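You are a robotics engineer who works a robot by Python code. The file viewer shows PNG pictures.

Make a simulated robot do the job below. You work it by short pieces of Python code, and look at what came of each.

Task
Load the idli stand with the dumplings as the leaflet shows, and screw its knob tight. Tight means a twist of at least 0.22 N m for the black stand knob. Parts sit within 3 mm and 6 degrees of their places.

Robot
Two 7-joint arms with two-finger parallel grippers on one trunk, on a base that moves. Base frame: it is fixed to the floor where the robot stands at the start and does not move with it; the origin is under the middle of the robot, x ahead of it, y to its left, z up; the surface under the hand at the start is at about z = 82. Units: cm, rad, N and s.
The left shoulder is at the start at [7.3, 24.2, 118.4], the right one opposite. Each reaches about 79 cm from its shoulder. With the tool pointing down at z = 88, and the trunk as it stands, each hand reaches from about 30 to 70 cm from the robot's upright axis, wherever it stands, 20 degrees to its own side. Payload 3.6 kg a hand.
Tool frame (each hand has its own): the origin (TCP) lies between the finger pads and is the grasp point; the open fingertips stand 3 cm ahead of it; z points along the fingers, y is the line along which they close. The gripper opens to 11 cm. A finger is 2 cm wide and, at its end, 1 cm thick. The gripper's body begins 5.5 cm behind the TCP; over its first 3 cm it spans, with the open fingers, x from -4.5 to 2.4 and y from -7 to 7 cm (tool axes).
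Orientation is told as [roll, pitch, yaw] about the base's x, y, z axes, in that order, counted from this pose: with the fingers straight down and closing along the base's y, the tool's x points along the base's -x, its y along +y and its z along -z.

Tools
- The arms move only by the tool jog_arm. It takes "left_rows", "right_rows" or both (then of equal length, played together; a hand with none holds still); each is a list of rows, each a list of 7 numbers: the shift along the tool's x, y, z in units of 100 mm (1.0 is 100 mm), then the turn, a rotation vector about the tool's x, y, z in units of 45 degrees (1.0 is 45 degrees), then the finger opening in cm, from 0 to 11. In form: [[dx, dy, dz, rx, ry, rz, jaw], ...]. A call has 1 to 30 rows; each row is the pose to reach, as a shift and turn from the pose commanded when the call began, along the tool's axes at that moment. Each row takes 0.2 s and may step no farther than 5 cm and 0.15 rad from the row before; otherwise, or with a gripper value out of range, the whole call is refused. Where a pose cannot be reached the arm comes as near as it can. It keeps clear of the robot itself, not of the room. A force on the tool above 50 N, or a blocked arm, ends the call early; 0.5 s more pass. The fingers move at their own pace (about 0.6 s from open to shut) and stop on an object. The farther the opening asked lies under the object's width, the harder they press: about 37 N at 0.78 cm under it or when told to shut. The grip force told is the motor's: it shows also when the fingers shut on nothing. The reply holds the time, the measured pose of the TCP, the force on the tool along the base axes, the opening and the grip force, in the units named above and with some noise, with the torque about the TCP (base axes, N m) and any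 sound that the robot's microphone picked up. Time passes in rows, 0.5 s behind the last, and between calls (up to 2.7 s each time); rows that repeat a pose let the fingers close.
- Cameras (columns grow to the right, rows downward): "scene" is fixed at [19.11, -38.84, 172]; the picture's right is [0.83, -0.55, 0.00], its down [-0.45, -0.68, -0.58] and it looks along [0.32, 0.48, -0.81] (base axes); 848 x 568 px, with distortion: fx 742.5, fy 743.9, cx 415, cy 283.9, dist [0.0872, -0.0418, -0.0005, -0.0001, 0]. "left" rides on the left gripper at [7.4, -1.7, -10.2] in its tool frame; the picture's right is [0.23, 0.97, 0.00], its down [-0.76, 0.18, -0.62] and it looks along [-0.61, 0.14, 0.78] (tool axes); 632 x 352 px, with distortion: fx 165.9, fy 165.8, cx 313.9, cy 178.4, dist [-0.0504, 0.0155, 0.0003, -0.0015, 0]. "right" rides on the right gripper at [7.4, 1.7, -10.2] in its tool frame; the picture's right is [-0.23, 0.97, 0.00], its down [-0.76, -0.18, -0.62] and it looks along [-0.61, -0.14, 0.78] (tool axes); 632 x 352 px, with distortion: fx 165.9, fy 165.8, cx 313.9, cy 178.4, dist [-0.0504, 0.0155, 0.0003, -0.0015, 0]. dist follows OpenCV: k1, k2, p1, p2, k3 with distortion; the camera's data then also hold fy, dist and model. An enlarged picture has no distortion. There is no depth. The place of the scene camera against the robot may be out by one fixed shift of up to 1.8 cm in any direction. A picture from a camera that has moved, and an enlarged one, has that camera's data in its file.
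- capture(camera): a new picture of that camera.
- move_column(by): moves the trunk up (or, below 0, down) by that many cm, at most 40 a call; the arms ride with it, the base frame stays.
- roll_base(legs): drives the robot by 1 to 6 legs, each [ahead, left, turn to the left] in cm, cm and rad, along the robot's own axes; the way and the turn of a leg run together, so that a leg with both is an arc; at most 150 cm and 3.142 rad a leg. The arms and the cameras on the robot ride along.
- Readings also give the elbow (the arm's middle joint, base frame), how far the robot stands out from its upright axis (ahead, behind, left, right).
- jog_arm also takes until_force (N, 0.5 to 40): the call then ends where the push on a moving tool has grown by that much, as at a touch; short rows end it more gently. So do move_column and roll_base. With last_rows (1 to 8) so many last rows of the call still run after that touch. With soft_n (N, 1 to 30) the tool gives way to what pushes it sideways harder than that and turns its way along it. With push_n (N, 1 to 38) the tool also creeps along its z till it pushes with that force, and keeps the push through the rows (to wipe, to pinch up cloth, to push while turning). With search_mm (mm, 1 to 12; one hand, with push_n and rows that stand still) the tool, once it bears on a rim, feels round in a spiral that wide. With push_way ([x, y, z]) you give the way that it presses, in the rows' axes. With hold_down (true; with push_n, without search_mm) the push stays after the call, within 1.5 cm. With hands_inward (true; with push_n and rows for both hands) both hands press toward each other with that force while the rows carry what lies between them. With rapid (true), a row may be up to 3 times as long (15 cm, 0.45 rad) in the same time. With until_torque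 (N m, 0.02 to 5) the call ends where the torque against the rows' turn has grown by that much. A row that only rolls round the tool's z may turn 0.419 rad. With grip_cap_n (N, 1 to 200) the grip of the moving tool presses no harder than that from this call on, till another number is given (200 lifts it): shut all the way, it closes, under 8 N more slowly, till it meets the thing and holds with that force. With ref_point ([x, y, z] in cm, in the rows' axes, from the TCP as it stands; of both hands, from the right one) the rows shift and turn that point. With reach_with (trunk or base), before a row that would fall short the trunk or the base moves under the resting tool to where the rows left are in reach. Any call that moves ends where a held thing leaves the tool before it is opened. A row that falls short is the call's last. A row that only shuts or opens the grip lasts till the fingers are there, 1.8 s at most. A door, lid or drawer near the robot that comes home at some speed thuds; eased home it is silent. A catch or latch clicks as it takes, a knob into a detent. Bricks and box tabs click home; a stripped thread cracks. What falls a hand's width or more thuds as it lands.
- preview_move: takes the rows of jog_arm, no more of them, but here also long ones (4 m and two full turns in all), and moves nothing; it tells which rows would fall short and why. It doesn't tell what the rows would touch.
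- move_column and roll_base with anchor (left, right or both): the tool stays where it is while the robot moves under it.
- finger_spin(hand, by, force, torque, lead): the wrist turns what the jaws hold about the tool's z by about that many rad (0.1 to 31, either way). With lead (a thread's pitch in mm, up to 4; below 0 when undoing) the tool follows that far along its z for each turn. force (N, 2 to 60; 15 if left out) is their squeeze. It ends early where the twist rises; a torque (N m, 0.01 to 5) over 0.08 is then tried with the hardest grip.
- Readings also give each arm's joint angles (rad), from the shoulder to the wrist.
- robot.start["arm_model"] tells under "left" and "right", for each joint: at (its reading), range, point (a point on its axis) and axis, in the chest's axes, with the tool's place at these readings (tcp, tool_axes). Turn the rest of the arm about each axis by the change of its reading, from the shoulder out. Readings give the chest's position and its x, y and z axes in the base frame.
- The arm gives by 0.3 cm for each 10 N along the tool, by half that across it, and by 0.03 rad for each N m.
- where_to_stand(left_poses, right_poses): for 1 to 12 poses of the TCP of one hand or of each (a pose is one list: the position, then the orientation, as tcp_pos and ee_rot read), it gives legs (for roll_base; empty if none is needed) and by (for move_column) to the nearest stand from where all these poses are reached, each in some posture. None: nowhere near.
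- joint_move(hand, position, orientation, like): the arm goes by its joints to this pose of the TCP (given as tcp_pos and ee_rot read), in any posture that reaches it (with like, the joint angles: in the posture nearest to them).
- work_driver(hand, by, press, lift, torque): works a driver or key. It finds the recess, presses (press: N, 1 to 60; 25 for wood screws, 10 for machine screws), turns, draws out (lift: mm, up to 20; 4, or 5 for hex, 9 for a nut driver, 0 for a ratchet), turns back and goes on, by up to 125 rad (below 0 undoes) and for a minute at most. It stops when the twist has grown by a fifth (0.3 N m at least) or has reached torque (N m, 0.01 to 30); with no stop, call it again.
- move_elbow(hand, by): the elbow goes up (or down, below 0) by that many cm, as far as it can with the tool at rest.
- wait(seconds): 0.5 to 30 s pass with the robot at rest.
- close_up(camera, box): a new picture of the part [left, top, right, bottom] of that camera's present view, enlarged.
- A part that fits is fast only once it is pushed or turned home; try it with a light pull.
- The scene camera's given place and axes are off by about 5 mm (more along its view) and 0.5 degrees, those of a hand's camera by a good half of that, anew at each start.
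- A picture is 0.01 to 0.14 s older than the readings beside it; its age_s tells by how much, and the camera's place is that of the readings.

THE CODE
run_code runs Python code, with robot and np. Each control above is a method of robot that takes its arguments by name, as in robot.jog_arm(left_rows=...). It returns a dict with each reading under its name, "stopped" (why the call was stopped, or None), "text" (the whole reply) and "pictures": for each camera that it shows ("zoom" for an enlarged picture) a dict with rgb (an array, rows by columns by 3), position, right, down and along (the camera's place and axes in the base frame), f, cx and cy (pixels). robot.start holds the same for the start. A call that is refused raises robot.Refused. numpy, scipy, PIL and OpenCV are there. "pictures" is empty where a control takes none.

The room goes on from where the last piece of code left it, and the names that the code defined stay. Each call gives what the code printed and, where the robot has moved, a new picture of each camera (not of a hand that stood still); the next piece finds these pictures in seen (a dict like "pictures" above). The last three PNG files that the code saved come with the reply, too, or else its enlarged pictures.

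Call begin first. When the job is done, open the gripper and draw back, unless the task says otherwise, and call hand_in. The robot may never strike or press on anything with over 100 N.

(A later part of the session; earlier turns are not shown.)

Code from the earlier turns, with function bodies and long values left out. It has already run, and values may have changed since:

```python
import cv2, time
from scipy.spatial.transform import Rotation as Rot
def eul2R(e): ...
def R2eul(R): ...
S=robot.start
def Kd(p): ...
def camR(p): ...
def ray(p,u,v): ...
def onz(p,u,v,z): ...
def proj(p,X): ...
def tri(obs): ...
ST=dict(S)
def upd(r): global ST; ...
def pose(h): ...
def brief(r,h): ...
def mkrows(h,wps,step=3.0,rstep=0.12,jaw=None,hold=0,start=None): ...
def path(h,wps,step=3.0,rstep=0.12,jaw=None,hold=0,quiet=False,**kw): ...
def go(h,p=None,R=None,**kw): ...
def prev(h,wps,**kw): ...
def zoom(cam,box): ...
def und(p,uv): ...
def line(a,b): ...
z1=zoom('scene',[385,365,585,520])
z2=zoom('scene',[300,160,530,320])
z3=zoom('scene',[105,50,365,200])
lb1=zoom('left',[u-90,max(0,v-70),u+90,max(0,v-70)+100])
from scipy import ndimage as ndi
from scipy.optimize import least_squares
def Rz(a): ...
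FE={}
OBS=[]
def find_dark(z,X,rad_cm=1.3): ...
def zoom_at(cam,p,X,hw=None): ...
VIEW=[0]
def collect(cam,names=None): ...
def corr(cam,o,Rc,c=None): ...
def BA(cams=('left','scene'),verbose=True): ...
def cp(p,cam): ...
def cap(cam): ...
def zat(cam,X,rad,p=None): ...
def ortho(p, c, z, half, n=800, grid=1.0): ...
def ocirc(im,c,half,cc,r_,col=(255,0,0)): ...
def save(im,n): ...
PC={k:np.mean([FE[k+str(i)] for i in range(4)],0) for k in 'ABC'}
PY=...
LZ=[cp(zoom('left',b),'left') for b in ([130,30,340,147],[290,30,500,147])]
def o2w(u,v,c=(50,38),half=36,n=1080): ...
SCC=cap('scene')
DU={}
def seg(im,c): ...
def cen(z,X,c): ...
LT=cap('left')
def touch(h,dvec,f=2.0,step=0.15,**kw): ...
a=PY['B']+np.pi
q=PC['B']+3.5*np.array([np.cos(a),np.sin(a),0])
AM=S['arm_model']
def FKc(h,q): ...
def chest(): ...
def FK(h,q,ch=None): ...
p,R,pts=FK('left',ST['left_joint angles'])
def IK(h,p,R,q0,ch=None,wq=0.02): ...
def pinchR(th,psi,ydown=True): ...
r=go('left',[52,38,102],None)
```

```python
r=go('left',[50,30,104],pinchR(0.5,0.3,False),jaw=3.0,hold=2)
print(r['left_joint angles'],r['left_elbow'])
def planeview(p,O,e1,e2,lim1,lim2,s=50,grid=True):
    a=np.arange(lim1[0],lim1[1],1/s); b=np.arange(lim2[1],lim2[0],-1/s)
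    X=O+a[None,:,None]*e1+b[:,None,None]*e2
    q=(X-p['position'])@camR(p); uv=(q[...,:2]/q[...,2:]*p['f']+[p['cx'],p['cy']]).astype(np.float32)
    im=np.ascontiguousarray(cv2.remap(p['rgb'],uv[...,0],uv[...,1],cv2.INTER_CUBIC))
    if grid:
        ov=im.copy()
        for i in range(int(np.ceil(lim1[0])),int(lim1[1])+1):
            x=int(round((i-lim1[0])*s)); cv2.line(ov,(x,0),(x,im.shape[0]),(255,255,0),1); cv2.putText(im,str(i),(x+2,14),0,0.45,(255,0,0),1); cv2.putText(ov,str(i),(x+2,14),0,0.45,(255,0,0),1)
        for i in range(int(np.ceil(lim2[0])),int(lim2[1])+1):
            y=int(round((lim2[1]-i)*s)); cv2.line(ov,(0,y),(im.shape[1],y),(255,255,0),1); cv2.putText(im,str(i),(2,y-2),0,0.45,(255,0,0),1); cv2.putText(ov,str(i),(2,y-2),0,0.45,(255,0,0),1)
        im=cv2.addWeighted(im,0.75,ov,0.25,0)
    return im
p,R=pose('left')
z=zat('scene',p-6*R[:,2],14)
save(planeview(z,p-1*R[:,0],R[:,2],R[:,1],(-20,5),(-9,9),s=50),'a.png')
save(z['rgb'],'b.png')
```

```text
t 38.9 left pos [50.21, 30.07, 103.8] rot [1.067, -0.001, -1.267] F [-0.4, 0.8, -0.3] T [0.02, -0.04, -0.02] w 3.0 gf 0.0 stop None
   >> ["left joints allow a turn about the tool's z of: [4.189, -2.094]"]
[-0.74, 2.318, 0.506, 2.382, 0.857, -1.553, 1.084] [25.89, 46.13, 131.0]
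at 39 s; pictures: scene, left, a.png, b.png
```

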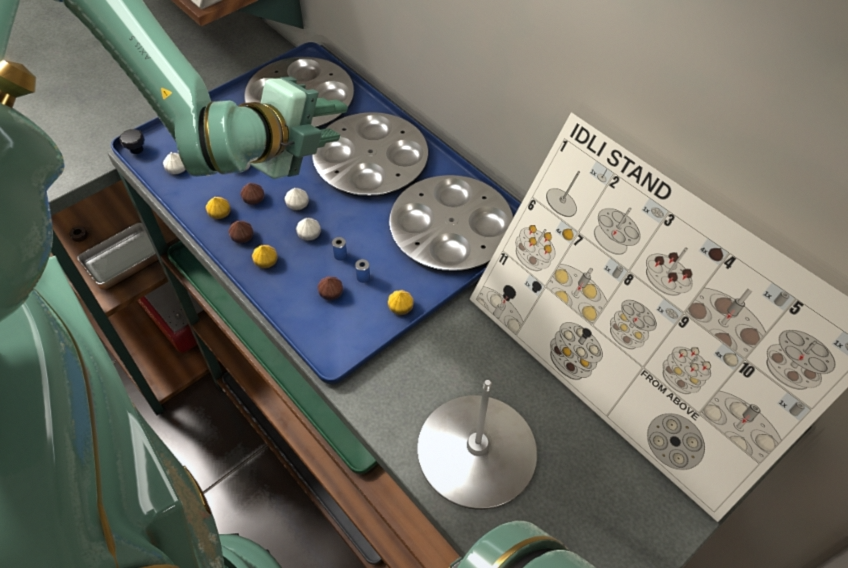

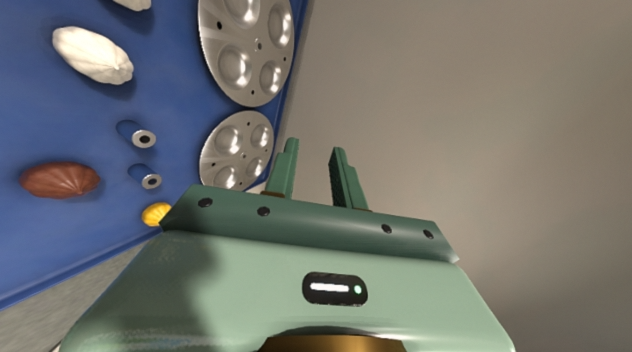

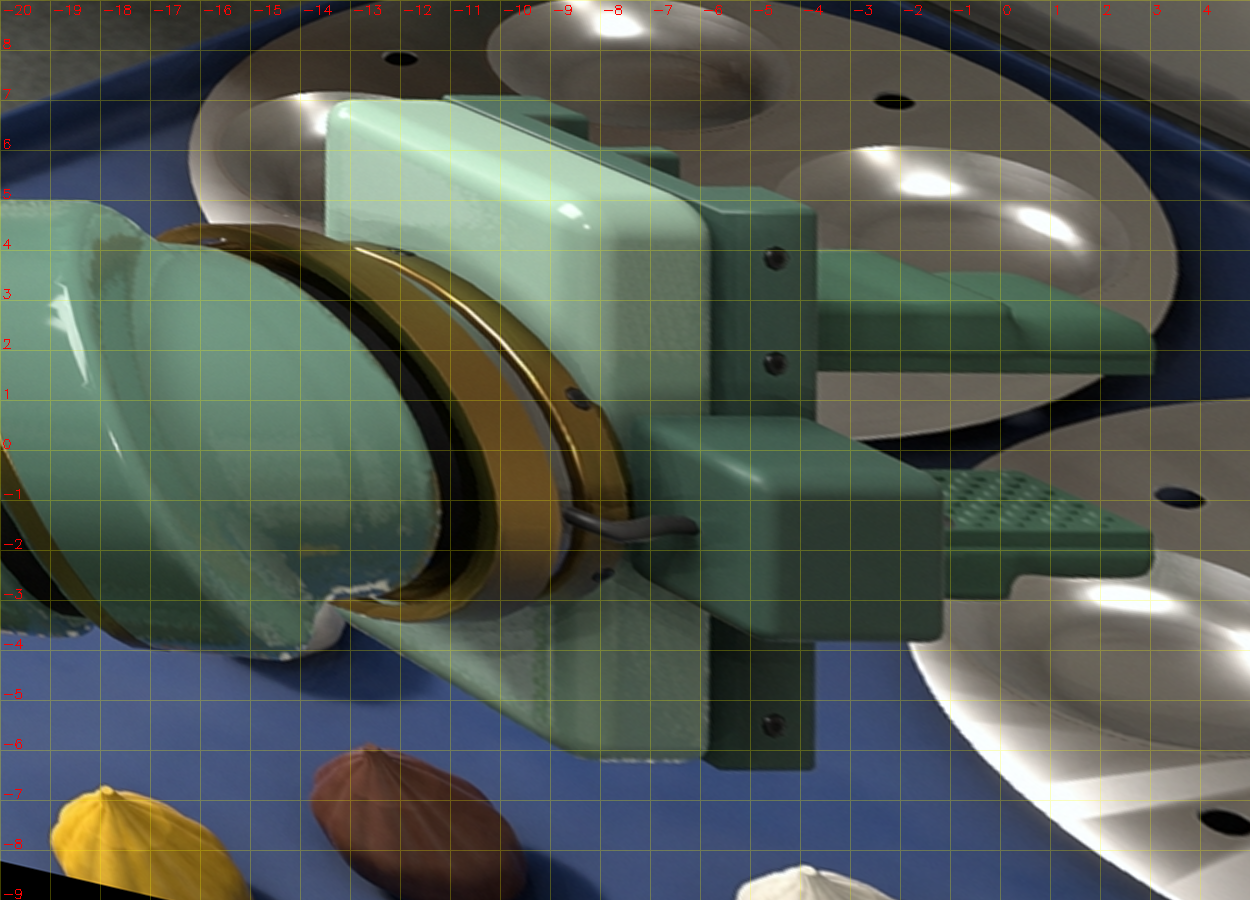

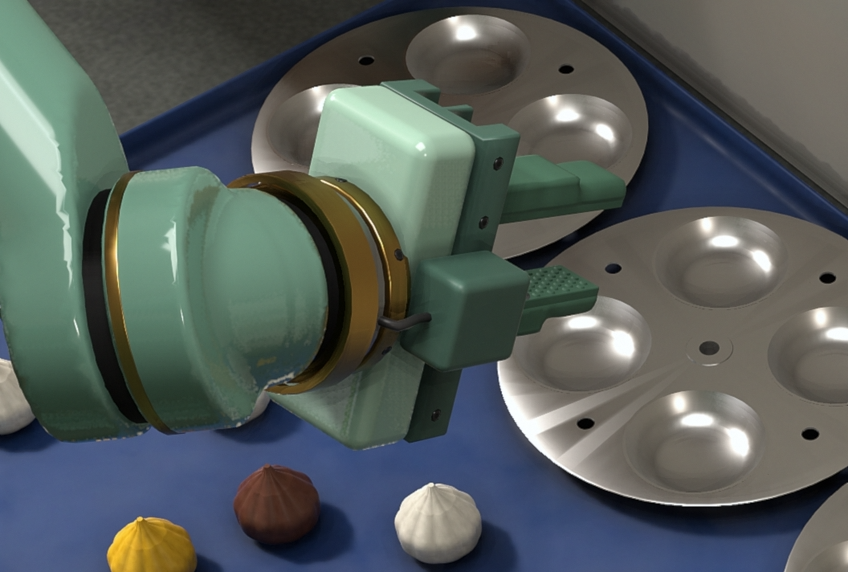

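```python
r=go('left',[42,42,108],[0,0,0.3],jaw=11)
prev('left',[([30,52,110],[0,0,2.0])]); prev('right',[([28,-45,110],[0,0,-2.0])]);prev('right',[([28,-45,110],[0,0,2.0])])
print(ST['right_joint angles'],ST['left_joint angles'])
```

```text
t 42.7 left pos [41.97, 42.02, 108.01] rot [-0.004, 0.001, 0.291] F [-0.1, -0.1, -0.9] T [0.01, -0.02, 0.01] w 10.98 gf 0.0 stop None
   >> ["left joints allow a turn about the tool's z of: [4.538, -2.269]"]
every row is in reach
every row is in reach
right hand would fall short: row 1, 2 (row 1: joint 4, 7 at its end (1 is at the shoulder); short by 5.4 cm and 0.995 rad; another posture of the arm reaches the last pose; with reach_with the robot looks for a place from which the rows are in reach)
[2.295, 1.552, -1.745, 2.473, -2.066, 2.278, -3.007] [-0.251, 1.995, 0.384, 1.89, 2.445, -1.689, 1.26]
at 43 s; pictures: scene, left
```

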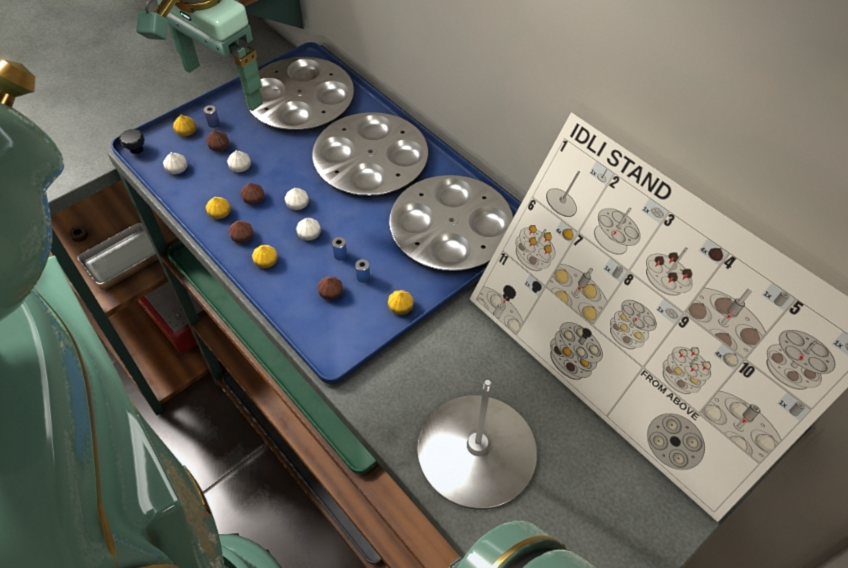

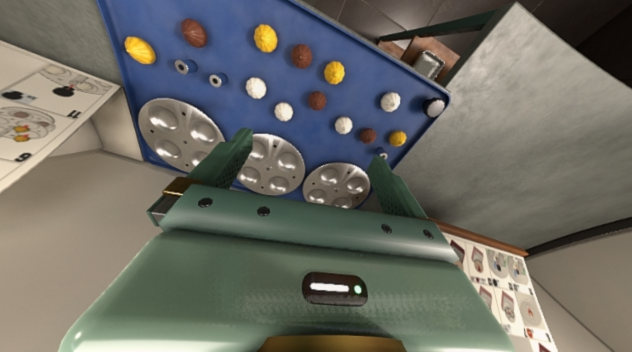

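```python
r=go('left',[30,48,110],[0,0,2.0])
r=go('right',[28,-40,110],[0,0,-2.0])
a=cap('left');b=cap('right')
def ortho2(p,c,z,half,n=700):
    im=ortho(p,c,z,half,n)
    g=(np.arange(n)-(n-1)/2)*2*half/n
    X=np.stack([c[0]-g[:,None]+0*g[None,:],c[1]-g[None,:]+0*g[:,None],np.full((n,n),float(z))],-1)
    q=(X-p['position'])@camR(p); im[(q[...,2]<0.3*np.linalg.norm(q,axis=-1))]=0
    return im
ims=[]
for p in (a,b):
    im=ortho2(p,[0,0],0,150); im=(255*(im/255.)**0.6).astype(np.uint8)
    for rr in (30,60,90): ocirc(im,[0,0],150,[0,0],rr)
    ims.append(im)
save(np.hstack(ims),'a.png')
```

```text
t 46.2 left pos [29.97, 47.95, 110.04] rot [-0.001, -0.001, 2.006] F [0.1, -0.7, 0.6] T [0.02, -0.04, -0.01] w 10.98 gf 0.0 stop None
   >> ["left joints allow a turn about the tool's z of: [6.283, -0.698]"]
t 50.0 right pos [27.98, -39.91, 110.0] rot [-0.003, -0.003, -2.008] F [-0.3, -0.2, 0.7] T [0.01, -0.03, -0.06] w 10.99 gf 0.1 stop None
   >> ["right joints allow a turn about the tool's z of: [4.538, -1.571]"]
at 50 s; pictures: scene, right, left, a.png
```

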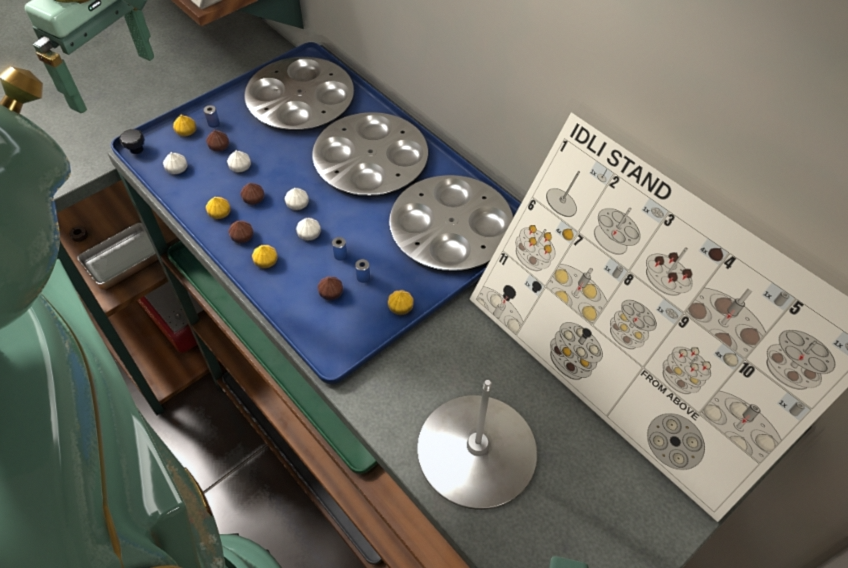

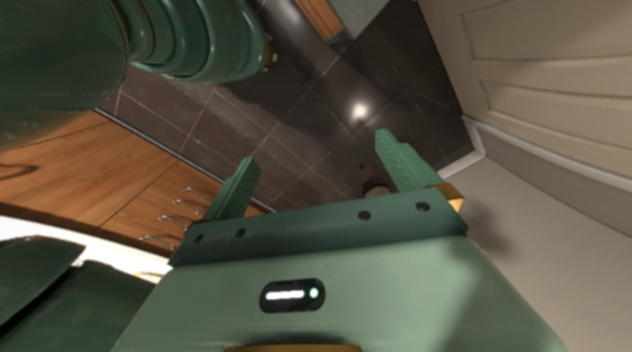

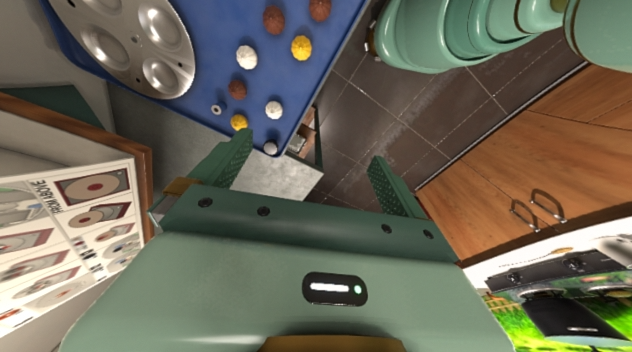

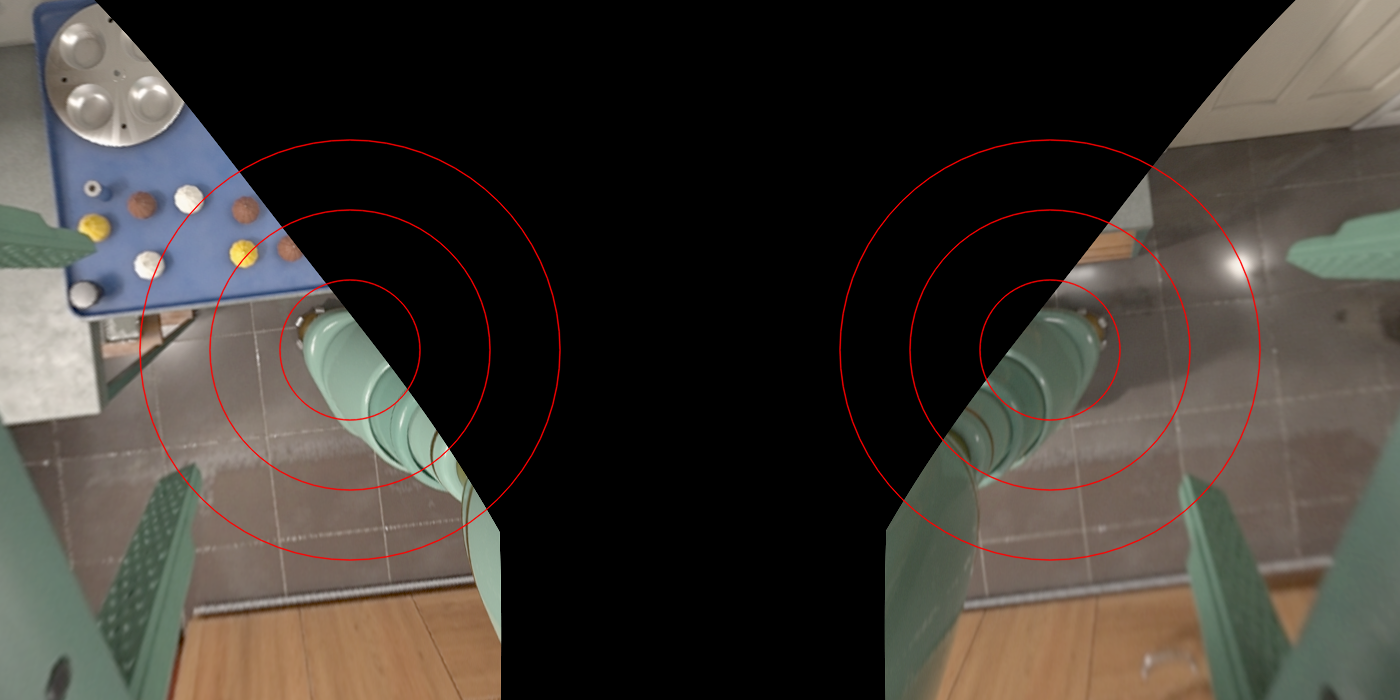

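```python
r=go('left',[32,45,112],[0,0,0.3],quiet=True)
r=go('right',[38,-25,112],[0,0,-0.3],quiet=True)
prev('right',[([45,5,110],[0,0,0.5]),([52,14,101],[0,-0.3,0.6]),([54,20,100],[0,-0.5,0.1]),([54,16,100],[0,-0.2,1.3])])
```

```text
right hand would fall short: row 3, 4, 5 (row 3: joint 2 at its end (1 is at the shoulder); short by 0.9 cm and 0.07 rad; another posture of the arm reaches the last pose; with reach_with the robot looks for a place from which the rows are in reach)
at 57 s; pictures: scene, right, left
```

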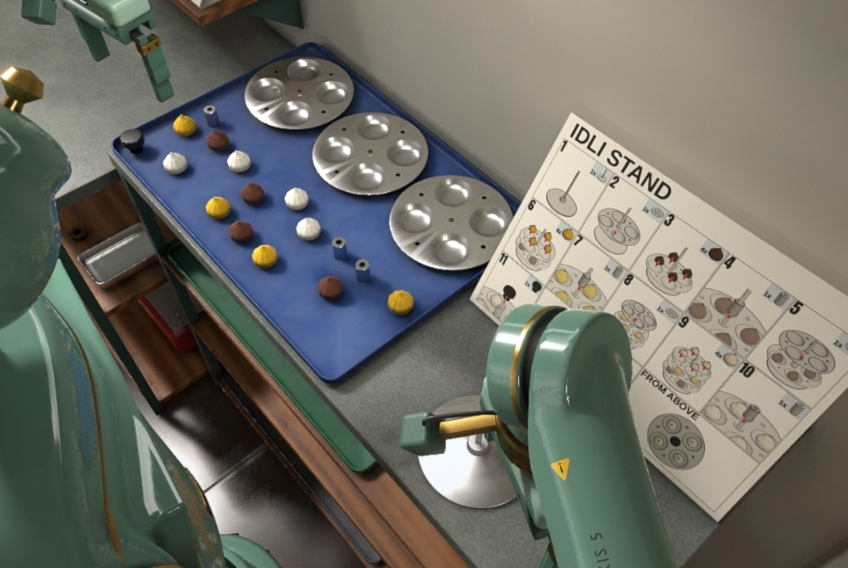

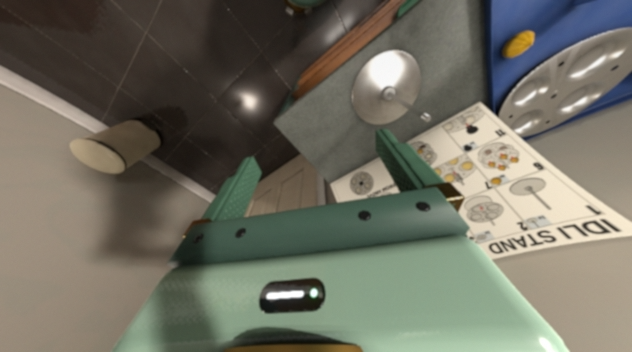

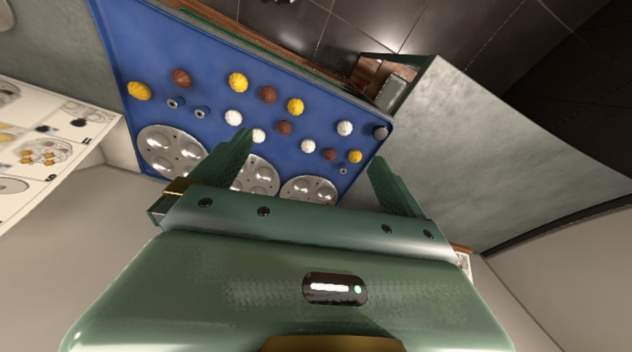

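```python
TIP=np.array([46.6,-11.2,98.8]); HUB=np.array([46.6,-11.2,84.5])
V=[]
def standviews(cam):
    p=cap(cam); return zat(cam,TIP,1.0,p),zat(cam,HUB,2.5,p)
V.append(standviews('right'))
r=go('right',[40,-12,106],[0,-0.5,0.2],hold=2); V.append(standviews('right'))
collect('right',[k for k in FE if k[0]=='C'])
r=go('right',[44,4,108],[0,-0.3,0.7],hold=2); V.append(standviews('right'))
collect('right',[k for k in FE if k[0] in 'BC'])
save(np.vstack([np.hstack([a['rgb'][:350],b['rgb'][:350]]) for a,b in V]),'a.png')
```

```text
t 58.8 right pos [39.98, -11.85, 106.02] rot [0.003, -0.493, 0.196] F [0.2, -0.3, 0.6] T [-0.02, -0.01, 0.02] w 10.99 gf 0.0 stop None
   >> ["right joints allow a turn about the tool's z of: [5.585, -1.571]"]
right ['C0', 'C1', 'C2', 'C3']
t 60.6 right pos [43.81, 4.02, 107.92] rot [-0.003, -0.301, 0.7] F [0.3, -0.6, 0.2] T [0.03, 0.03, 0.0] w 10.99 gf 0.1 stop None
   >> ["right joints allow a turn about the tool's z of: [6.109, -0.349]"]
right ['C0', 'C1', 'C2', 'C3', 'B0', 'B1', 'B3']
at 61 s; pictures: scene, right, a.png
```

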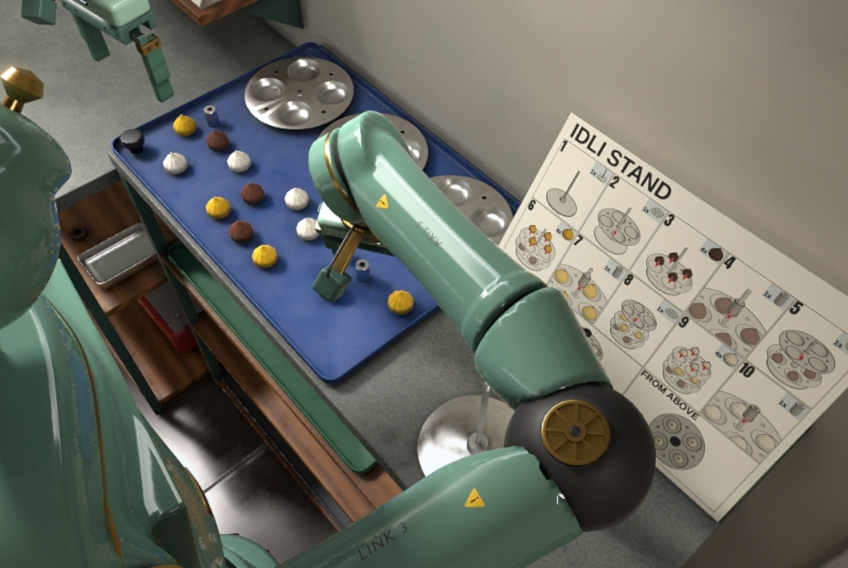

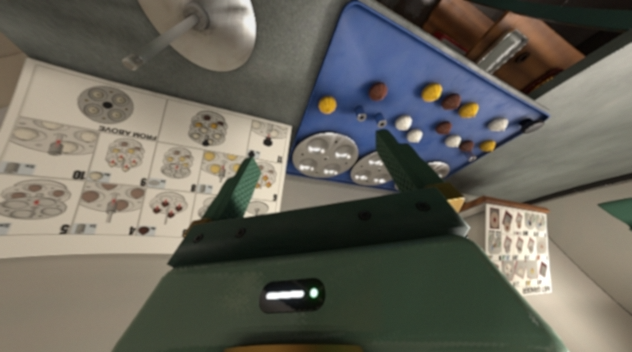

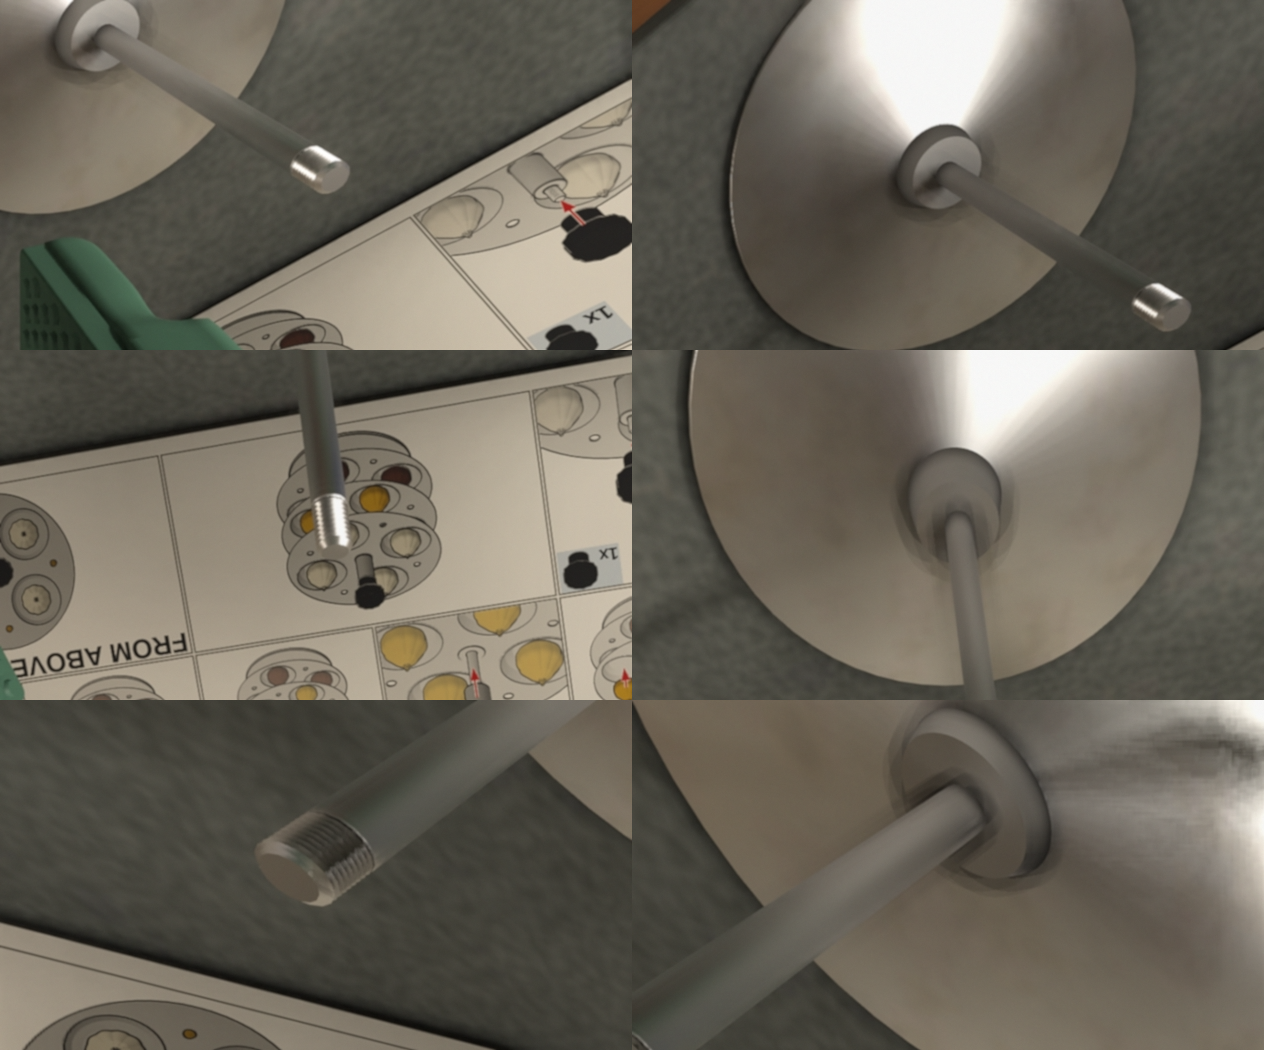

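```python
def addobs(k,cam,view,z,u,v):
    OBS.append(dict(k=k,cam=cam,view=view,o=np.array(z['position']),Rc=camR(z),x=np.array([(u-z['cx'])/z['f'],(v-z['cy'])/z['f']])))
vs=[100,VIEW[0]-1,VIEW[0]]
for (a,b),v,t_,h_ in zip(V,vs,[(336,176),(335,201),(288,177)],[(314,169),(326,169),(333,106)]):
    addobs('tip','right',v,a,*t_); addobs('hub','right',v,b,*h_)
addobs('tip','scene',0,z1,434.5,65.5); addobs('hub','scene',0,z1,400,285)
FE['tip']=TIP.copy();FE['hub']=HUB.copy()
print(tri([(V[0][0],336,176),(V[1][0],335,201),(V[2][0],288,177)]),tri([(V[0][1],314,169),(V[1][1],326,169),(V[2][1],333,106)]))
BA(cams=('left','right','scene'))
```

```text
(array([ 46.154, -10.994,  99.612]), [0.05, 0.05, 0.04]) (array([ 46.094, -10.978,  84.407]), [0.04, 0.07, 0.03])
left [-0.055  0.115 -0.156] [ 0.13  -0.081  0.202] sd [0.056 0.09  0.066] [0.11  0.097 0.08 ]
right [ 0.082  0.174 -0.018] [-0.011 -0.133 -0.159] sd [0.089 0.126 0.087] [0.129 0.103 0.105]
scene [-0.737  0.476  1.114] [0.074 0.193 0.596] sd [0.243 0.226 0.253] [0.115 0.127 0.112]
rms 1.0233059126793778 outl [('B1', 8, array([ -0.8, -11.4]))]
A0 [67.152 60.464 83.629]
A1 [59.294 66.435 83.759]
A2 [53.245 58.706 83.751]
A3 [61.056 52.67  83.657]
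B0 [69.545 40.939 83.625]
B1 [61.75  47.026 83.652]
B2 [55.668 39.252 83.659]
B3 [63.46  33.165 83.631]
C0 [71.96  21.407 83.597]
C1 [64.152 27.515 83.622]
C2 [58.075 19.731 83.651]
C3 [65.879 13.627 83.611]
hub [ 46.245 -11.045  84.439]
tip [ 46.281 -11.014  99.712]
1 [ 0.001  0.015 -0.033] [-0.001 -0.     0.002]
2 [ 0.006 -0.006  0.083] [ 0. -0. -0.]
3 [-0.059 -0.018  0.005] [ 0.001 -0.001 -0.   ]
4 [0.065 0.033 0.022] [-0.001  0.002 -0.   ]
5 [-0.01  -0.019 -0.078] [ 0.001 -0.    -0.   ]
7 [-0.043 -0.012  0.01 ] [-0.    -0.001 -0.   ]
8 [0.008 0.022 0.007] [ 0.  0. -0.]
100 [ 0.028 -0.006 -0.019] [-0.     0.001  0.   ]
at 61 s; pictures: none, as the robot has not moved
```

```python
OBS[:]=[o for o in OBS if not(o['k']=='B1' and o['view']==8)]
BA(cams=('left','right','scene'),verbose=False)
PC={k:np.mean([FE[k+str(i)] for i in range(4)],0) for k in 'ABC'}
print(PC,FE['tip'],FE['hub'])
def chest_at(x,y,th=0,dz=0):
    Rc=Rz(th)@np.array([[0.989,0,0.148],[0,1,0],[-0.148,0,0.989]]); return np.array([x,y,0])+Rz(th)@np.array([5.5,0,118.6+dz]),Rc
rng=np.random.default_rng(0)
def allIK(h,p,R,ch,n=25):
    rg=np.array(AM[h]['range']); out=[]
    for i in range(n):
        q,e,m=IK(h,np.array(p,float),R,rng.uniform(rg[:,0],rg[:,1]),ch,wq=0.002)
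        if e<0.1: out.append((m,q,FK(h,q,ch)[2][3]))
    return sorted(out,key=lambda t:-t[0])
ch=chest_at(-17,-18)
for yd in (True,False):
    print('ydown',yd)
    q=np.array([-0.74, 2.0, 0.506, 2.0, 0.857, -1.553, 1.084 -(np.pi if yd else 0)])
    for p,R in [([52,16.5,90],pinchR(0.38,0.26,yd)),([50,16,105],pinchR(0,0.26,yd)),([37,-14,105],pinchR(0,0.26,yd)),([37,-14,85.7],pinchR(0,0.26,yd))]:
        q,e,m=IK('left',np.array(p,float),R,q,ch); print(p,q,round(e,3),round(m,2),FK('left',q,ch)[2][3])
```

```text
left [-0.047  0.102 -0.163] [ 0.102 -0.076  0.177] sd [0.056 0.091 0.067] [0.11  0.096 0.08 ]
right [ 0.05   0.146 -0.028] [-0.049 -0.099 -0.126] sd [0.087 0.126 0.087] [0.129 0.103 0.105]
scene [-0.821  0.537  1.112] [0.105 0.239 0.551] sd [0.246 0.227 0.255] [0.116 0.128 0.112]
rms 0.4546438175688934 outl []
{'A': array([60.184, 59.581, 83.682]), 'B': array([62.605, 40.101, 83.637]), 'C': array([65.019, 20.576, 83.628])} [ 46.265 -11.021  99.704] [ 46.249 -11.044  84.414]
ydown True
[52, 16.5, 90] [-1.152  2.566  0.44   1.537  0.31  -0.888 -1.984] 3.53 0.0 [ 16.997  22.097 122.971]
[50, 16, 105] [-1.081  2.459  0.594  1.72   0.277 -1.445 -1.895] 0.005 0.07 [ 15.011  24.567 124.516]
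[37, -14, 105] [-1.152  2.566  1.029  2.274  0.637 -1.807 -2.109] 11.195 0.0 [ 17.353  21.042 124.247]
[37, -14, 85.7] [-1.152  2.566  0.675  2.192  0.331 -1.387 -1.993] 19.435 0.0 [ 17.205  21.609 123.405]
ydown False
[52, 16.5, 90] [-1.152  2.566  0.44   1.537  0.31  -0.888  1.158] 3.532 0.0 [ 16.997  22.097 122.971]
[50, 16, 105] [-1.081  2.459  0.595  1.72   0.277 -1.445  1.246] 0.005 0.07 [ 15.013  24.565 124.516]
[37, -14, 105] [-1.152  2.566  1.029  2.274  0.638 -1.807  1.032] 11.198 0.0 [ 17.354  21.041 124.249]
[37, -14, 85.7] [-1.152  2.566  0.675  2.191  0.33  -1.387  1.149] 19.437 0.0 [ 17.205  21.609 123.405]
at 61 s; pictures: none, as the robot has not moved
```

```python
for yd in (True,False):
    print('ydown',yd)
    for p,R in [([52,16.5,90],pinchR(0.38,0.26,yd)),([37,-14,85.7],pinchR(0,0.26,yd))]:
        print(p)
        for m,q,el in allIK('left',p,R,ch,16)[:8]: print('  ',round(m,2),q.round(2),el.round(0))
```

```text
ydown True
[52, 16.5, 90]
   0.35 [ 0.67  0.45 -0.42  1.4   0.04 -0.89  2.65] [ 7. 19. 95.]
   0.35 [ 1.34  0.78 -1.67  1.4   0.21 -1.   -2.65] [ 13.  26. 109.]
   0.15 [ 0.64  0.39 -0.32  1.4   2.71  0.88 -1.06] [ 7. 17. 94.]
   0.15 [ 0.64  0.39 -0.32  1.4   2.71  0.88 -1.06] [ 7. 17. 94.]
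[37, -14, 85.7]
   0.51 [ 0.67  0.11 -1.3   1.39  1.56  1.75 -0.42] [ 7.  7. 92.]
   0.44 [ 0.6   0.09 -1.2   1.39 -0.64 -1.65 -2.56] [ 5.  6. 91.]
   0.35 [ 0.37 -0.05 -0.85  1.39  1.34  1.3  -0.37] [-1.  2. 88.]
   0.35 [ 0.37 -0.05 -0.85  1.39  1.34  1.3  -0.37] [-1.  2. 88.]
   0.35 [ 0.51  0.05 -1.07  1.39 -0.79 -1.53 -2.65] [ 3.  5. 90.]
   0.35 [ 0.51  0.05 -1.07  1.39 -0.79 -1.53 -2.65] [ 3.  5. 90.]
   0.35 [ 0.37 -0.05 -0.85  1.39  1.34  1.3  -0.37] [-1.  2. 88.]
ydown False
[52, 16.5, 90]
   1.11 [ 1.    0.74 -1.13  1.4   0.14 -0.97  0.13] [ 10.  25. 103.]
   1.07 [ 0.86  0.67 -0.87  1.4   0.1  -0.95 -0.07] [  9.  24. 100.]
   0.97 [ 1.29  0.79 -1.6   1.4   0.2  -1.    0.44] [ 12.  26. 108.]
   0.35 [ 1.66  0.69 -2.22  1.4   0.28 -1.01  0.85] [ 16.  24. 115.]
   0.15 [ 0.64  0.39 -0.32  1.4   2.71  0.88  2.08] [ 7. 17. 94.]
   0.15 [ 0.64  0.39 -0.32  1.4   2.71  0.88  2.08] [ 7. 17. 94.]
   0.15 [ 0.64  0.39 -0.32  1.4   2.71  0.88  2.08] [ 7. 17. 94.]
   0.0 [ 1.58  0.73 -2.07  1.4   2.86  1.01 -2.93] [ 15.  25. 113.]
[37, -14, 85.7]
   0.49 [ 0.61  0.09 -1.21  1.39 -0.63 -1.66  0.59] [ 5.  6. 91.]
   0.46 [ 0.53  0.06 -1.1   1.39 -0.76 -1.56  0.51] [ 3.  5. 90.]
   0.44 [ 1.22  0.04 -2.09  1.39  0.55 -2.32  1.44] [ 17.   5. 102.]
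   0.35 [ 1.3  -0.01 -2.22  1.39  0.72 -2.36  1.57] [ 18.   3. 104.]
   0.35 [ 0.37 -0.05 -0.85  1.39 -1.07 -1.3   0.36] [-1.  2. 88.]
   0.35 [ 0.37 -0.05 -0.85  1.39 -1.07 -1.3   0.36] [-1.  2. 88.]
   0.28 [ 0.7   0.12 -1.34  1.39  1.57  1.78  2.72] [ 7.  7. 92.]
   0.28 [ 0.7   0.12 -1.34  1.39  1.57  1.78  2.72] [ 7.  7. 92.]
at 61 s; pictures: none, as the robot has not moved
```

```python
r=path('right',[([42,-10,114],[0,-0.2,0.2]),([38,-30,114],[0,-0.2,-0.3])])
r=go('left',[36,36,114],[0,0,0.3])
r=upd(robot.roll_base(legs=[[-16,0,0],[0,-22,0]])); print(r['text'])
for h,p,R in [('right',[25,-52,110],eul2R([0,-0.5,0.5])),('left',[32,14,108],pinchR(0.38,0.26,False))]:
    print(h)
    for m,q,el in allIK(h,p,R,None,16)[:8]: print('  ',round(m,2),q.round(2),el.round(0))
```

```text
t 63.7 right pos [38.34, -30.13, 114.16] rot [0.004, -0.196, -0.299] F [-0.8, 1.3, 0.0] T [-0.01, 0.01, 0.02] w 10.99 gf 0.0 stop None
   >> ["right joints allow a turn about the tool's z of: [5.934, -0.524]"]
t 64.9 left pos [36.01, 35.9, 114.12] rot [0.002, 0.006, 0.296] F [-0.5, 0.3, 1.2] T [-0.03, -0.01, -0.01] w 10.98 gf 0.1 stop None
   >> ["left joints allow a turn about the tool's z of: [5.061, -1.92]"]
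time_s: 68.1
left_tcp_pos: [20.17, 13.39, 114.15]
left_ee_rot: [0.0, 0.004, 0.294]
left_wrist_force: [-0.3, 0.0, -0.9]
left_torque: [0.02, 0.01, -0.01]
left_grip_width: 10.98
left_grip_force: 0.0
left_joint angles: [0.079, 2.084, 0.326, 2.115, 2.697, -1.806, 1.489]
left_elbow: [-4.37, 28.52, 133.78]
right_tcp_pos: [22.25, -52.5, 114.19]
right_ee_rot: [0.0, -0.197, -0.298]
right_wrist_force: [-1.0, -0.6, 0.3]
right_torque: [0.02, 0.01, 0.03]
right_grip_width: 10.99
right_grip_force: 0.1
right_joint angles: [2.335, 1.201, -1.698, 2.239, -2.065, 2.155, -2.56]
right_elbow: [2.96, -74.78, 125.66]
trunk travel left (down, up): [-29.5, 46.8]
robot x, y, heading: [-16.28, -22.63, -0.005]
stands out: [41.9, 29.5, 58.7, 58.9]
chest position: [-10.59, -22.5, 118.19]
chest axes: [[0.9883, -0.0014, -0.1523], [0.0015, 1.0, 0.0006], [0.1523, -0.0009, 0.9883]]
right
   0.17 [ 0.85  1.05 -0.15  2.34 -2.55  2.33  2.7 ] [  4. -74. 108.]
   0.17 [ 0.85  1.05 -0.15  2.34 -2.55  2.33  2.7 ] [  4. -74. 108.]
   0.17 [ 0.85  1.05 -0.15  2.34 -2.55  2.33  2.7 ] [  4. -74. 108.]
   0.17 [ 0.91  1.18 -0.27  2.34  2.21 -2.1   1.15] [  2. -75. 111.]
   0.17 [-0.24  1.79  0.64  2.34  2.07 -1.35  0.8 ] [ -3. -77. 125.]
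   0.0 [ 0.12  2.57 -0.11  2.34 -0.78  0.43  2.86] [ -5. -64. 144.]
left
   0.03 [ 1.82  1.47 -1.79  2.48  0.71 -1.51  0.41] [ -3.  32. 118.]
   0.03 [ 1.41  1.47 -1.37  2.48  0.72 -1.52  0.38] [ -3.  32. 117.]
   0.03 [ 1.4   1.47 -1.36  2.48  0.72 -1.52  0.37] [ -3.  32. 117.]
   0.03 [-0.42  1.82  0.36  2.48  0.67 -1.43  0.61] [ -2.  32. 124.]
   0.03 [ 0.49 -0.05  0.38  2.48  0.65 -1.96 -1.12] [ 4.  1. 89.]
   0.03 [ 0.49 -0.05  0.38  2.48  0.65 -1.96 -1.12] [ 4.  1. 89.]
   0.03 [ 0.49 -0.05  0.38  2.48  2.51  1.96  0.75] [ 4.  1. 89.]
at 68 s; pictures: scene, right, left
```

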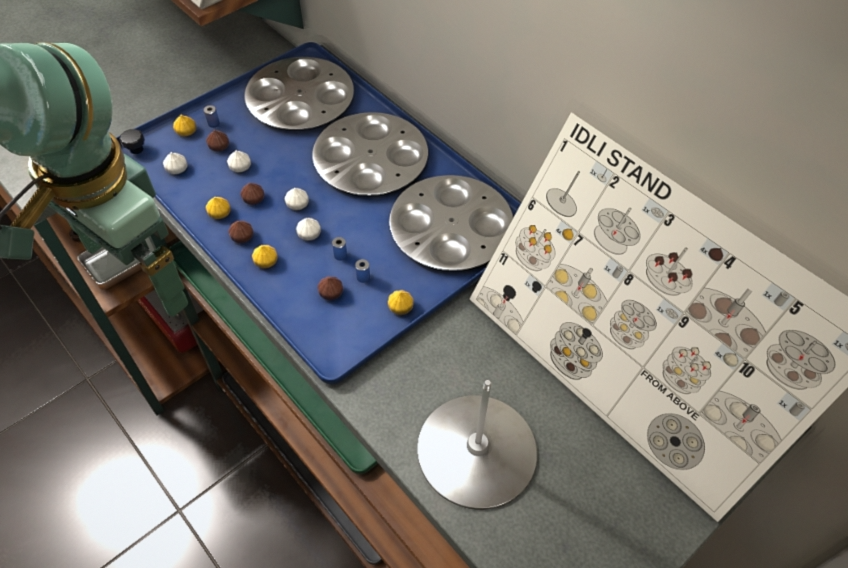

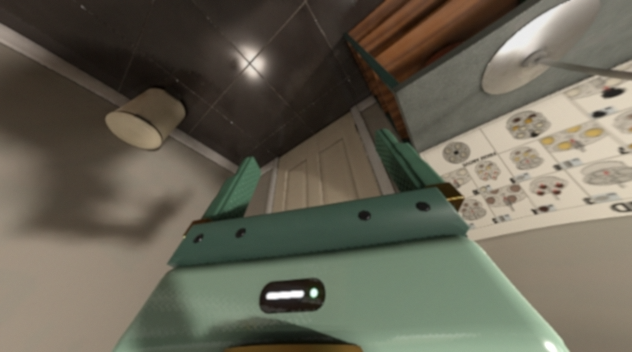

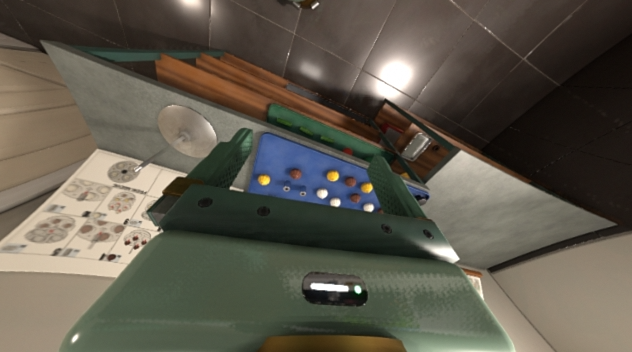

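```python
Rp=pinchR(0.38,0.26,False); pt=np.array([42,18,108.])
q1,e,m=IK('left',pt,Rp,np.array([1.0,0.9,-1.1,2.0,0.3,-1.3,0.2])); print(q1,e,m)
q0=np.array(ST['left_joint angles'])
for s in np.linspace(0,1,9):
    p,R,pts=FK('left',q0+(q1-q0)*s); print(p.round(0),pts[3].round(0),pts[5].round(0))
```

```text
[ 1.133  1.273 -0.989  2.069  0.705 -1.28   0.033] 2.142513207074987e-05 0.4439337838915902
[ 20.  13. 114.] [ -5.  28. 134.] [ 20.  13. 133.]
[ 22.  18. 113.] [ -6.  30. 131.] [ 19.  17. 131.]
[ 24.  22. 111.] [ -8.  31. 128.] [ 19.  20. 129.]
[ 26.  25. 109.] [ -8.  32. 125.] [ 19.  21. 126.]
[ 29.  26. 107.] [ -7.  33. 121.] [ 20.  22. 123.]
[ 32.  26. 106.] [ -6.  33. 118.] [ 21.  21. 121.]
[ 35.  25. 106.] [ -4.  33. 116.] [ 22.  19. 118.]
[ 39.  22. 106.] [ -1.  32. 114.] [ 24.  17. 116.]
[ 42.  18. 108.] [  2.  31. 113.] [ 25.  13. 115.]
at 68 s; pictures: none, as the robot has not moved
```

```python
r=upd(robot.joint_move(hand='left',position=list(pt),orientation=list(R2eul(Rp)),like=list(q1))); brief(r,'left'); print(r['left_joint angles'],r['left_elbow'])
r=go('left',[52,18,97],pinchR(0.55,0.26,False),hold=2); print(r['left_joint angles'],r['left_elbow'])
def holes(cam,c,yaw,z,p=None,rad=6.97,which=range(4)):
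    p=p or cap(cam); out={}
    for i in which:
        a=yaw+i*np.pi/2; X=np.array([c[0]+rad*np.cos(a),c[1]+rad*np.sin(a),z])
        uv=proj(p,X)[0]
        if not(0<uv[0]<p['rgb'].shape[1] and 0<uv[1]<p['rgb'].shape[0]): continue
        zz=zat(cam,X,1.0,p); b=find_dark(zz,X)
        if b: out[i]=(zz,b[0],b[1])
    return out
H1=holes('left',PC['C'],PY['C'],83.65)
for i,o in H1.items(): print(i,onz(*o,83.65),FE['C%d'%i])
zz=zat('left',PC['C'],10); save(zz['rgb'],'a.png')
```

```text
t 71.4 left pos [42.11, 18.04, 108.07] rot [1.192, -0.003, -1.308] F [0.5, -0.3, 1.0] T [0.04, -0.02, -0.01] w 10.98 gf 0.1 stop None
[1.155, 1.279, -1.011, 2.079, 0.705, -1.288, 0.049] [1.98, 31.06, 113.29]
t 73.2 left pos [52.0, 17.91, 96.99] rot [1.021, 0.003, -1.309] F [0.2, 0.5, -0.2] T [-0.02, 0.0, 0.01] w 10.98 gf 0.1 stop None
   >> ["left joints allow a turn about the tool's z of: [3.491, -5.061]"]
[1.164, 0.932, -1.091, 1.518, 0.682, -1.066, -0.204] [9.94, 25.39, 108.03]
0 [71.952 21.472 83.65 ] [71.963 21.414 83.608]
1 [64.18  27.537 83.65 ] [64.151 27.522 83.63 ]
2 [58.087 19.747 83.65 ] [58.077 19.734 83.656]
3 [65.833 13.68  83.65 ] [65.883 13.632 83.621]
at 73 s; pictures: scene, left, a.png
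```

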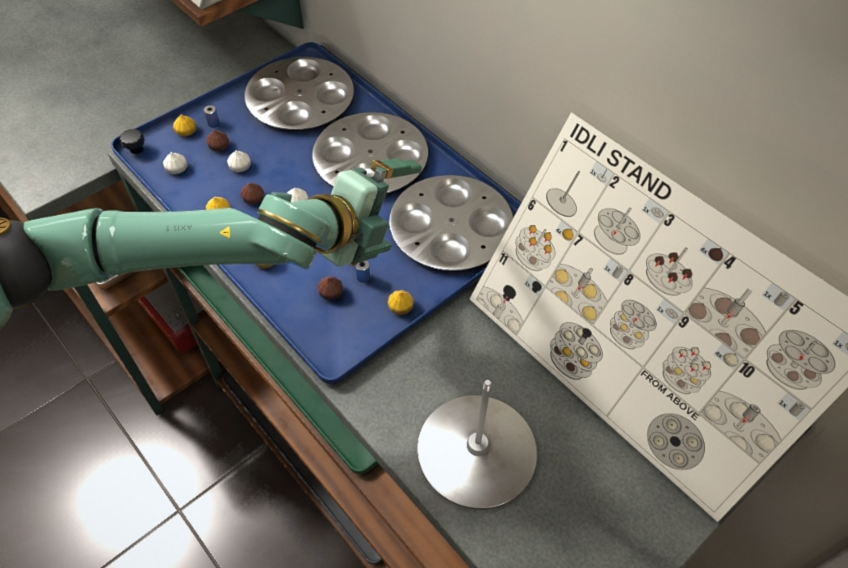

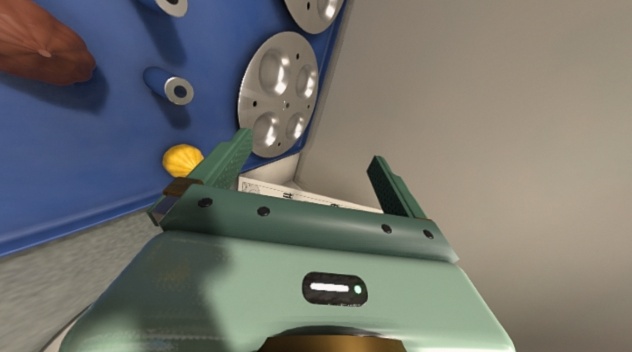

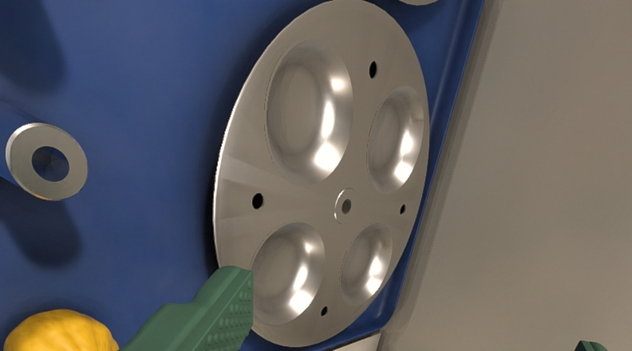

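```python
c2=cp(z2,'scene'); c3=cp(z3,'scene'); 
SP={}
SP[1],e=tri([(c2,234,372),(LZ[0],206,48),(zz,50,163)]); print(SP[1],e)
SP[2],e=tri([(c2,151,292),(LZ[0],314,77)]); print(SP[2],e)
SP[3],e=tri([(c3,339,234),(LZ[1],408,604-351)]); print(SP[3],e)
print('tips',tri([(c3,424,369),(LZ[1],269,525-351)]),tri([(c3,356,303),(LZ[1],362,551-351)]),tri([(c3,246,254),(LZ[1],477,538-351)]),tri([(c3,614,490),(LZ[1],58,515-351),(cp(lb1,'left'),344,132)]),tri([(c2,372,466),(LZ[0],50,26)]))
for k in DU: DU[k]=np.array([*DU[k][:2],83.6])
def box(x,y,z,d=0.4):
    g=[np.linspace(a,b,max(2,int(abs(b-a)/d)+1)) for a,b in (x,y,z)]
    return np.stack(np.meshgrid(*g),-1).reshape(-1,3)
def handpts(w,h='left'):
    P_=[]
    for s in (1,-1):
        P_+=[box((-1,1),(s*w/2,s*(w/2+1)),(0,3)),box((-1,1),(s*w/2,s*(w/2+1.5)),(-5.5,0)),box((-1.2,1.2),(s*w/2,s*(w/2+1.7)),(-7.5,-4))]
    P_+=[box((-2.5,2.5),(-5.8,5.8),(-11,-5.5),0.6),box((-4.5,-2.4),(-1.7,1.7),(-9.5,-5.5))]
    a=np.linspace(0,2*np.pi,40)
    for z in np.arange(-22,-10.9,0.8): P_.append(np.stack([4.3*np.cos(a),4.3*np.sin(a),z+0*a],1))
    sy=-1 if h=='left' else 1
    P_.append(box((5.8,10.6),(sy*1.9-2.3,sy*1.9+2.3),(-13.8,-9),0.6)); P_.append(box((4,9),(sy*0-1,sy*2+1),(-14.5,-12),0.6))
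    return np.vstack(P_)
def clear(p,R,w,h='left',skip=()):
    X=handpts(w,h)@R.T+p; out={}
    for k,c in DU.items():
        if k in skip: continue
        rr=np.hypot(X[:,0]-c[0],X[:,1]-c[1])
        d1=np.hypot(rr,X[:,2]-83.7)-1.85; d2=np.hypot(np.maximum(rr-0.3,0),np.maximum(X[:,2]-86.0,0)); out[k]=min(d1.min(),d2.min())
    for k,c in SP.items():
        if k in skip: continue
        rr=np.hypot(X[:,0]-c[0],X[:,1]-c[1]); out[k]=np.hypot(np.maximum(rr-0.95,0),np.maximum(X[:,2]-85.8,0)).min()
    return {k:round(float(v),2) for k,v in out.items() if v<2.5},round(float(X[:,2].min()),2)
FLOOR=82.43
def scoop_pose(c,psi,th,rtip,zclr,w=11):
    # lower finger: top corner of its tip at radius rtip from plate centre, bottom corner zclr over the floor
    R=pinchR(th,psi,False); u=np.array([np.cos(psi),np.sin(psi),0])
    top=R@np.array([0,-w/2,3]); bot=R@np.array([0,-w/2-0.97,3])
    p=np.array([c[0],c[1],0])-u*rtip-np.array([top[0],top[1],0]); p[2]=FLOOR+zclr-bot[2]
    return p,R
for psi in (13,15,17):
  for th in (20,24,28):
    print(psi,th,[clear(*scoop_pose(PC['C'],np.radians(psi),np.radians(th),rt,0),11) for rt in (10.2,8.8)])
```

```text
[48.523 19.819 85.454] [0.01, 0.04, 0.05]
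[47.867 25.289 85.427] [0.03, 0.03]
[44.509 61.296 86.017] [0.05, 0.05]
tips (array([43.714, 49.99 , 86.095]), [0.03, 0.03]) (array([43.   , 56.239, 85.981]), [0.0, 0.0]) (array([39.972, 62.287, 86.169]), [0.14, 0.14]) (array([47.552, 37.976, 85.797]), [0.04, 0.01, 0.04]) (array([50.299, 12.597, 85.854]), [0.1, 0.1])
13 20 [({'Y1': 1.66, 'B1': 1.74, 1: 0.9}, 82.4), ({'Y1': 1.25, 'B1': 2.12, 1: 0.17}, 82.4)]
13 24 [({'Y1': 1.73, 'B1': 2.14, 1: 0.9}, 82.4), ({'Y1': 1.63, 1: 0.7}, 82.4)]
13 28 [({'Y1': 1.83, 1: 0.9}, 82.4), ({'Y1': 1.8, 1: 0.82}, 82.4)]
15 20 [({'Y1': 1.08, 'B1': 2.18, 1: 1.46}, 82.4), ({'Y1': 0.88, 1: 0.38}, 82.4)]
15 24 [({'Y1': 1.17, 1: 1.45}, 82.4), ({'Y1': 1.12, 1: 0.74}, 82.4)]
15 28 [({'Y1': 1.31, 1: 1.48}, 82.4), ({'Y1': 1.32, 1: 1.22}, 82.4)]
17 20 [({'Y1': 0.5, 1: 1.83}, 82.4), ({'Y1': 0.43, 1: 0.9}, 82.4)]
17 24 [({'Y1': 0.61, 1: 1.82}, 82.4), ({'Y1': 0.62, 1: 1.06}, 82.4)]
17 28 [({'Y1': 0.79, 1: 1.92}, 82.4), ({'Y1': 0.87, 1: 1.41}, 82.4)]
at 73 s; pictures: none, as the robot has not moved
```

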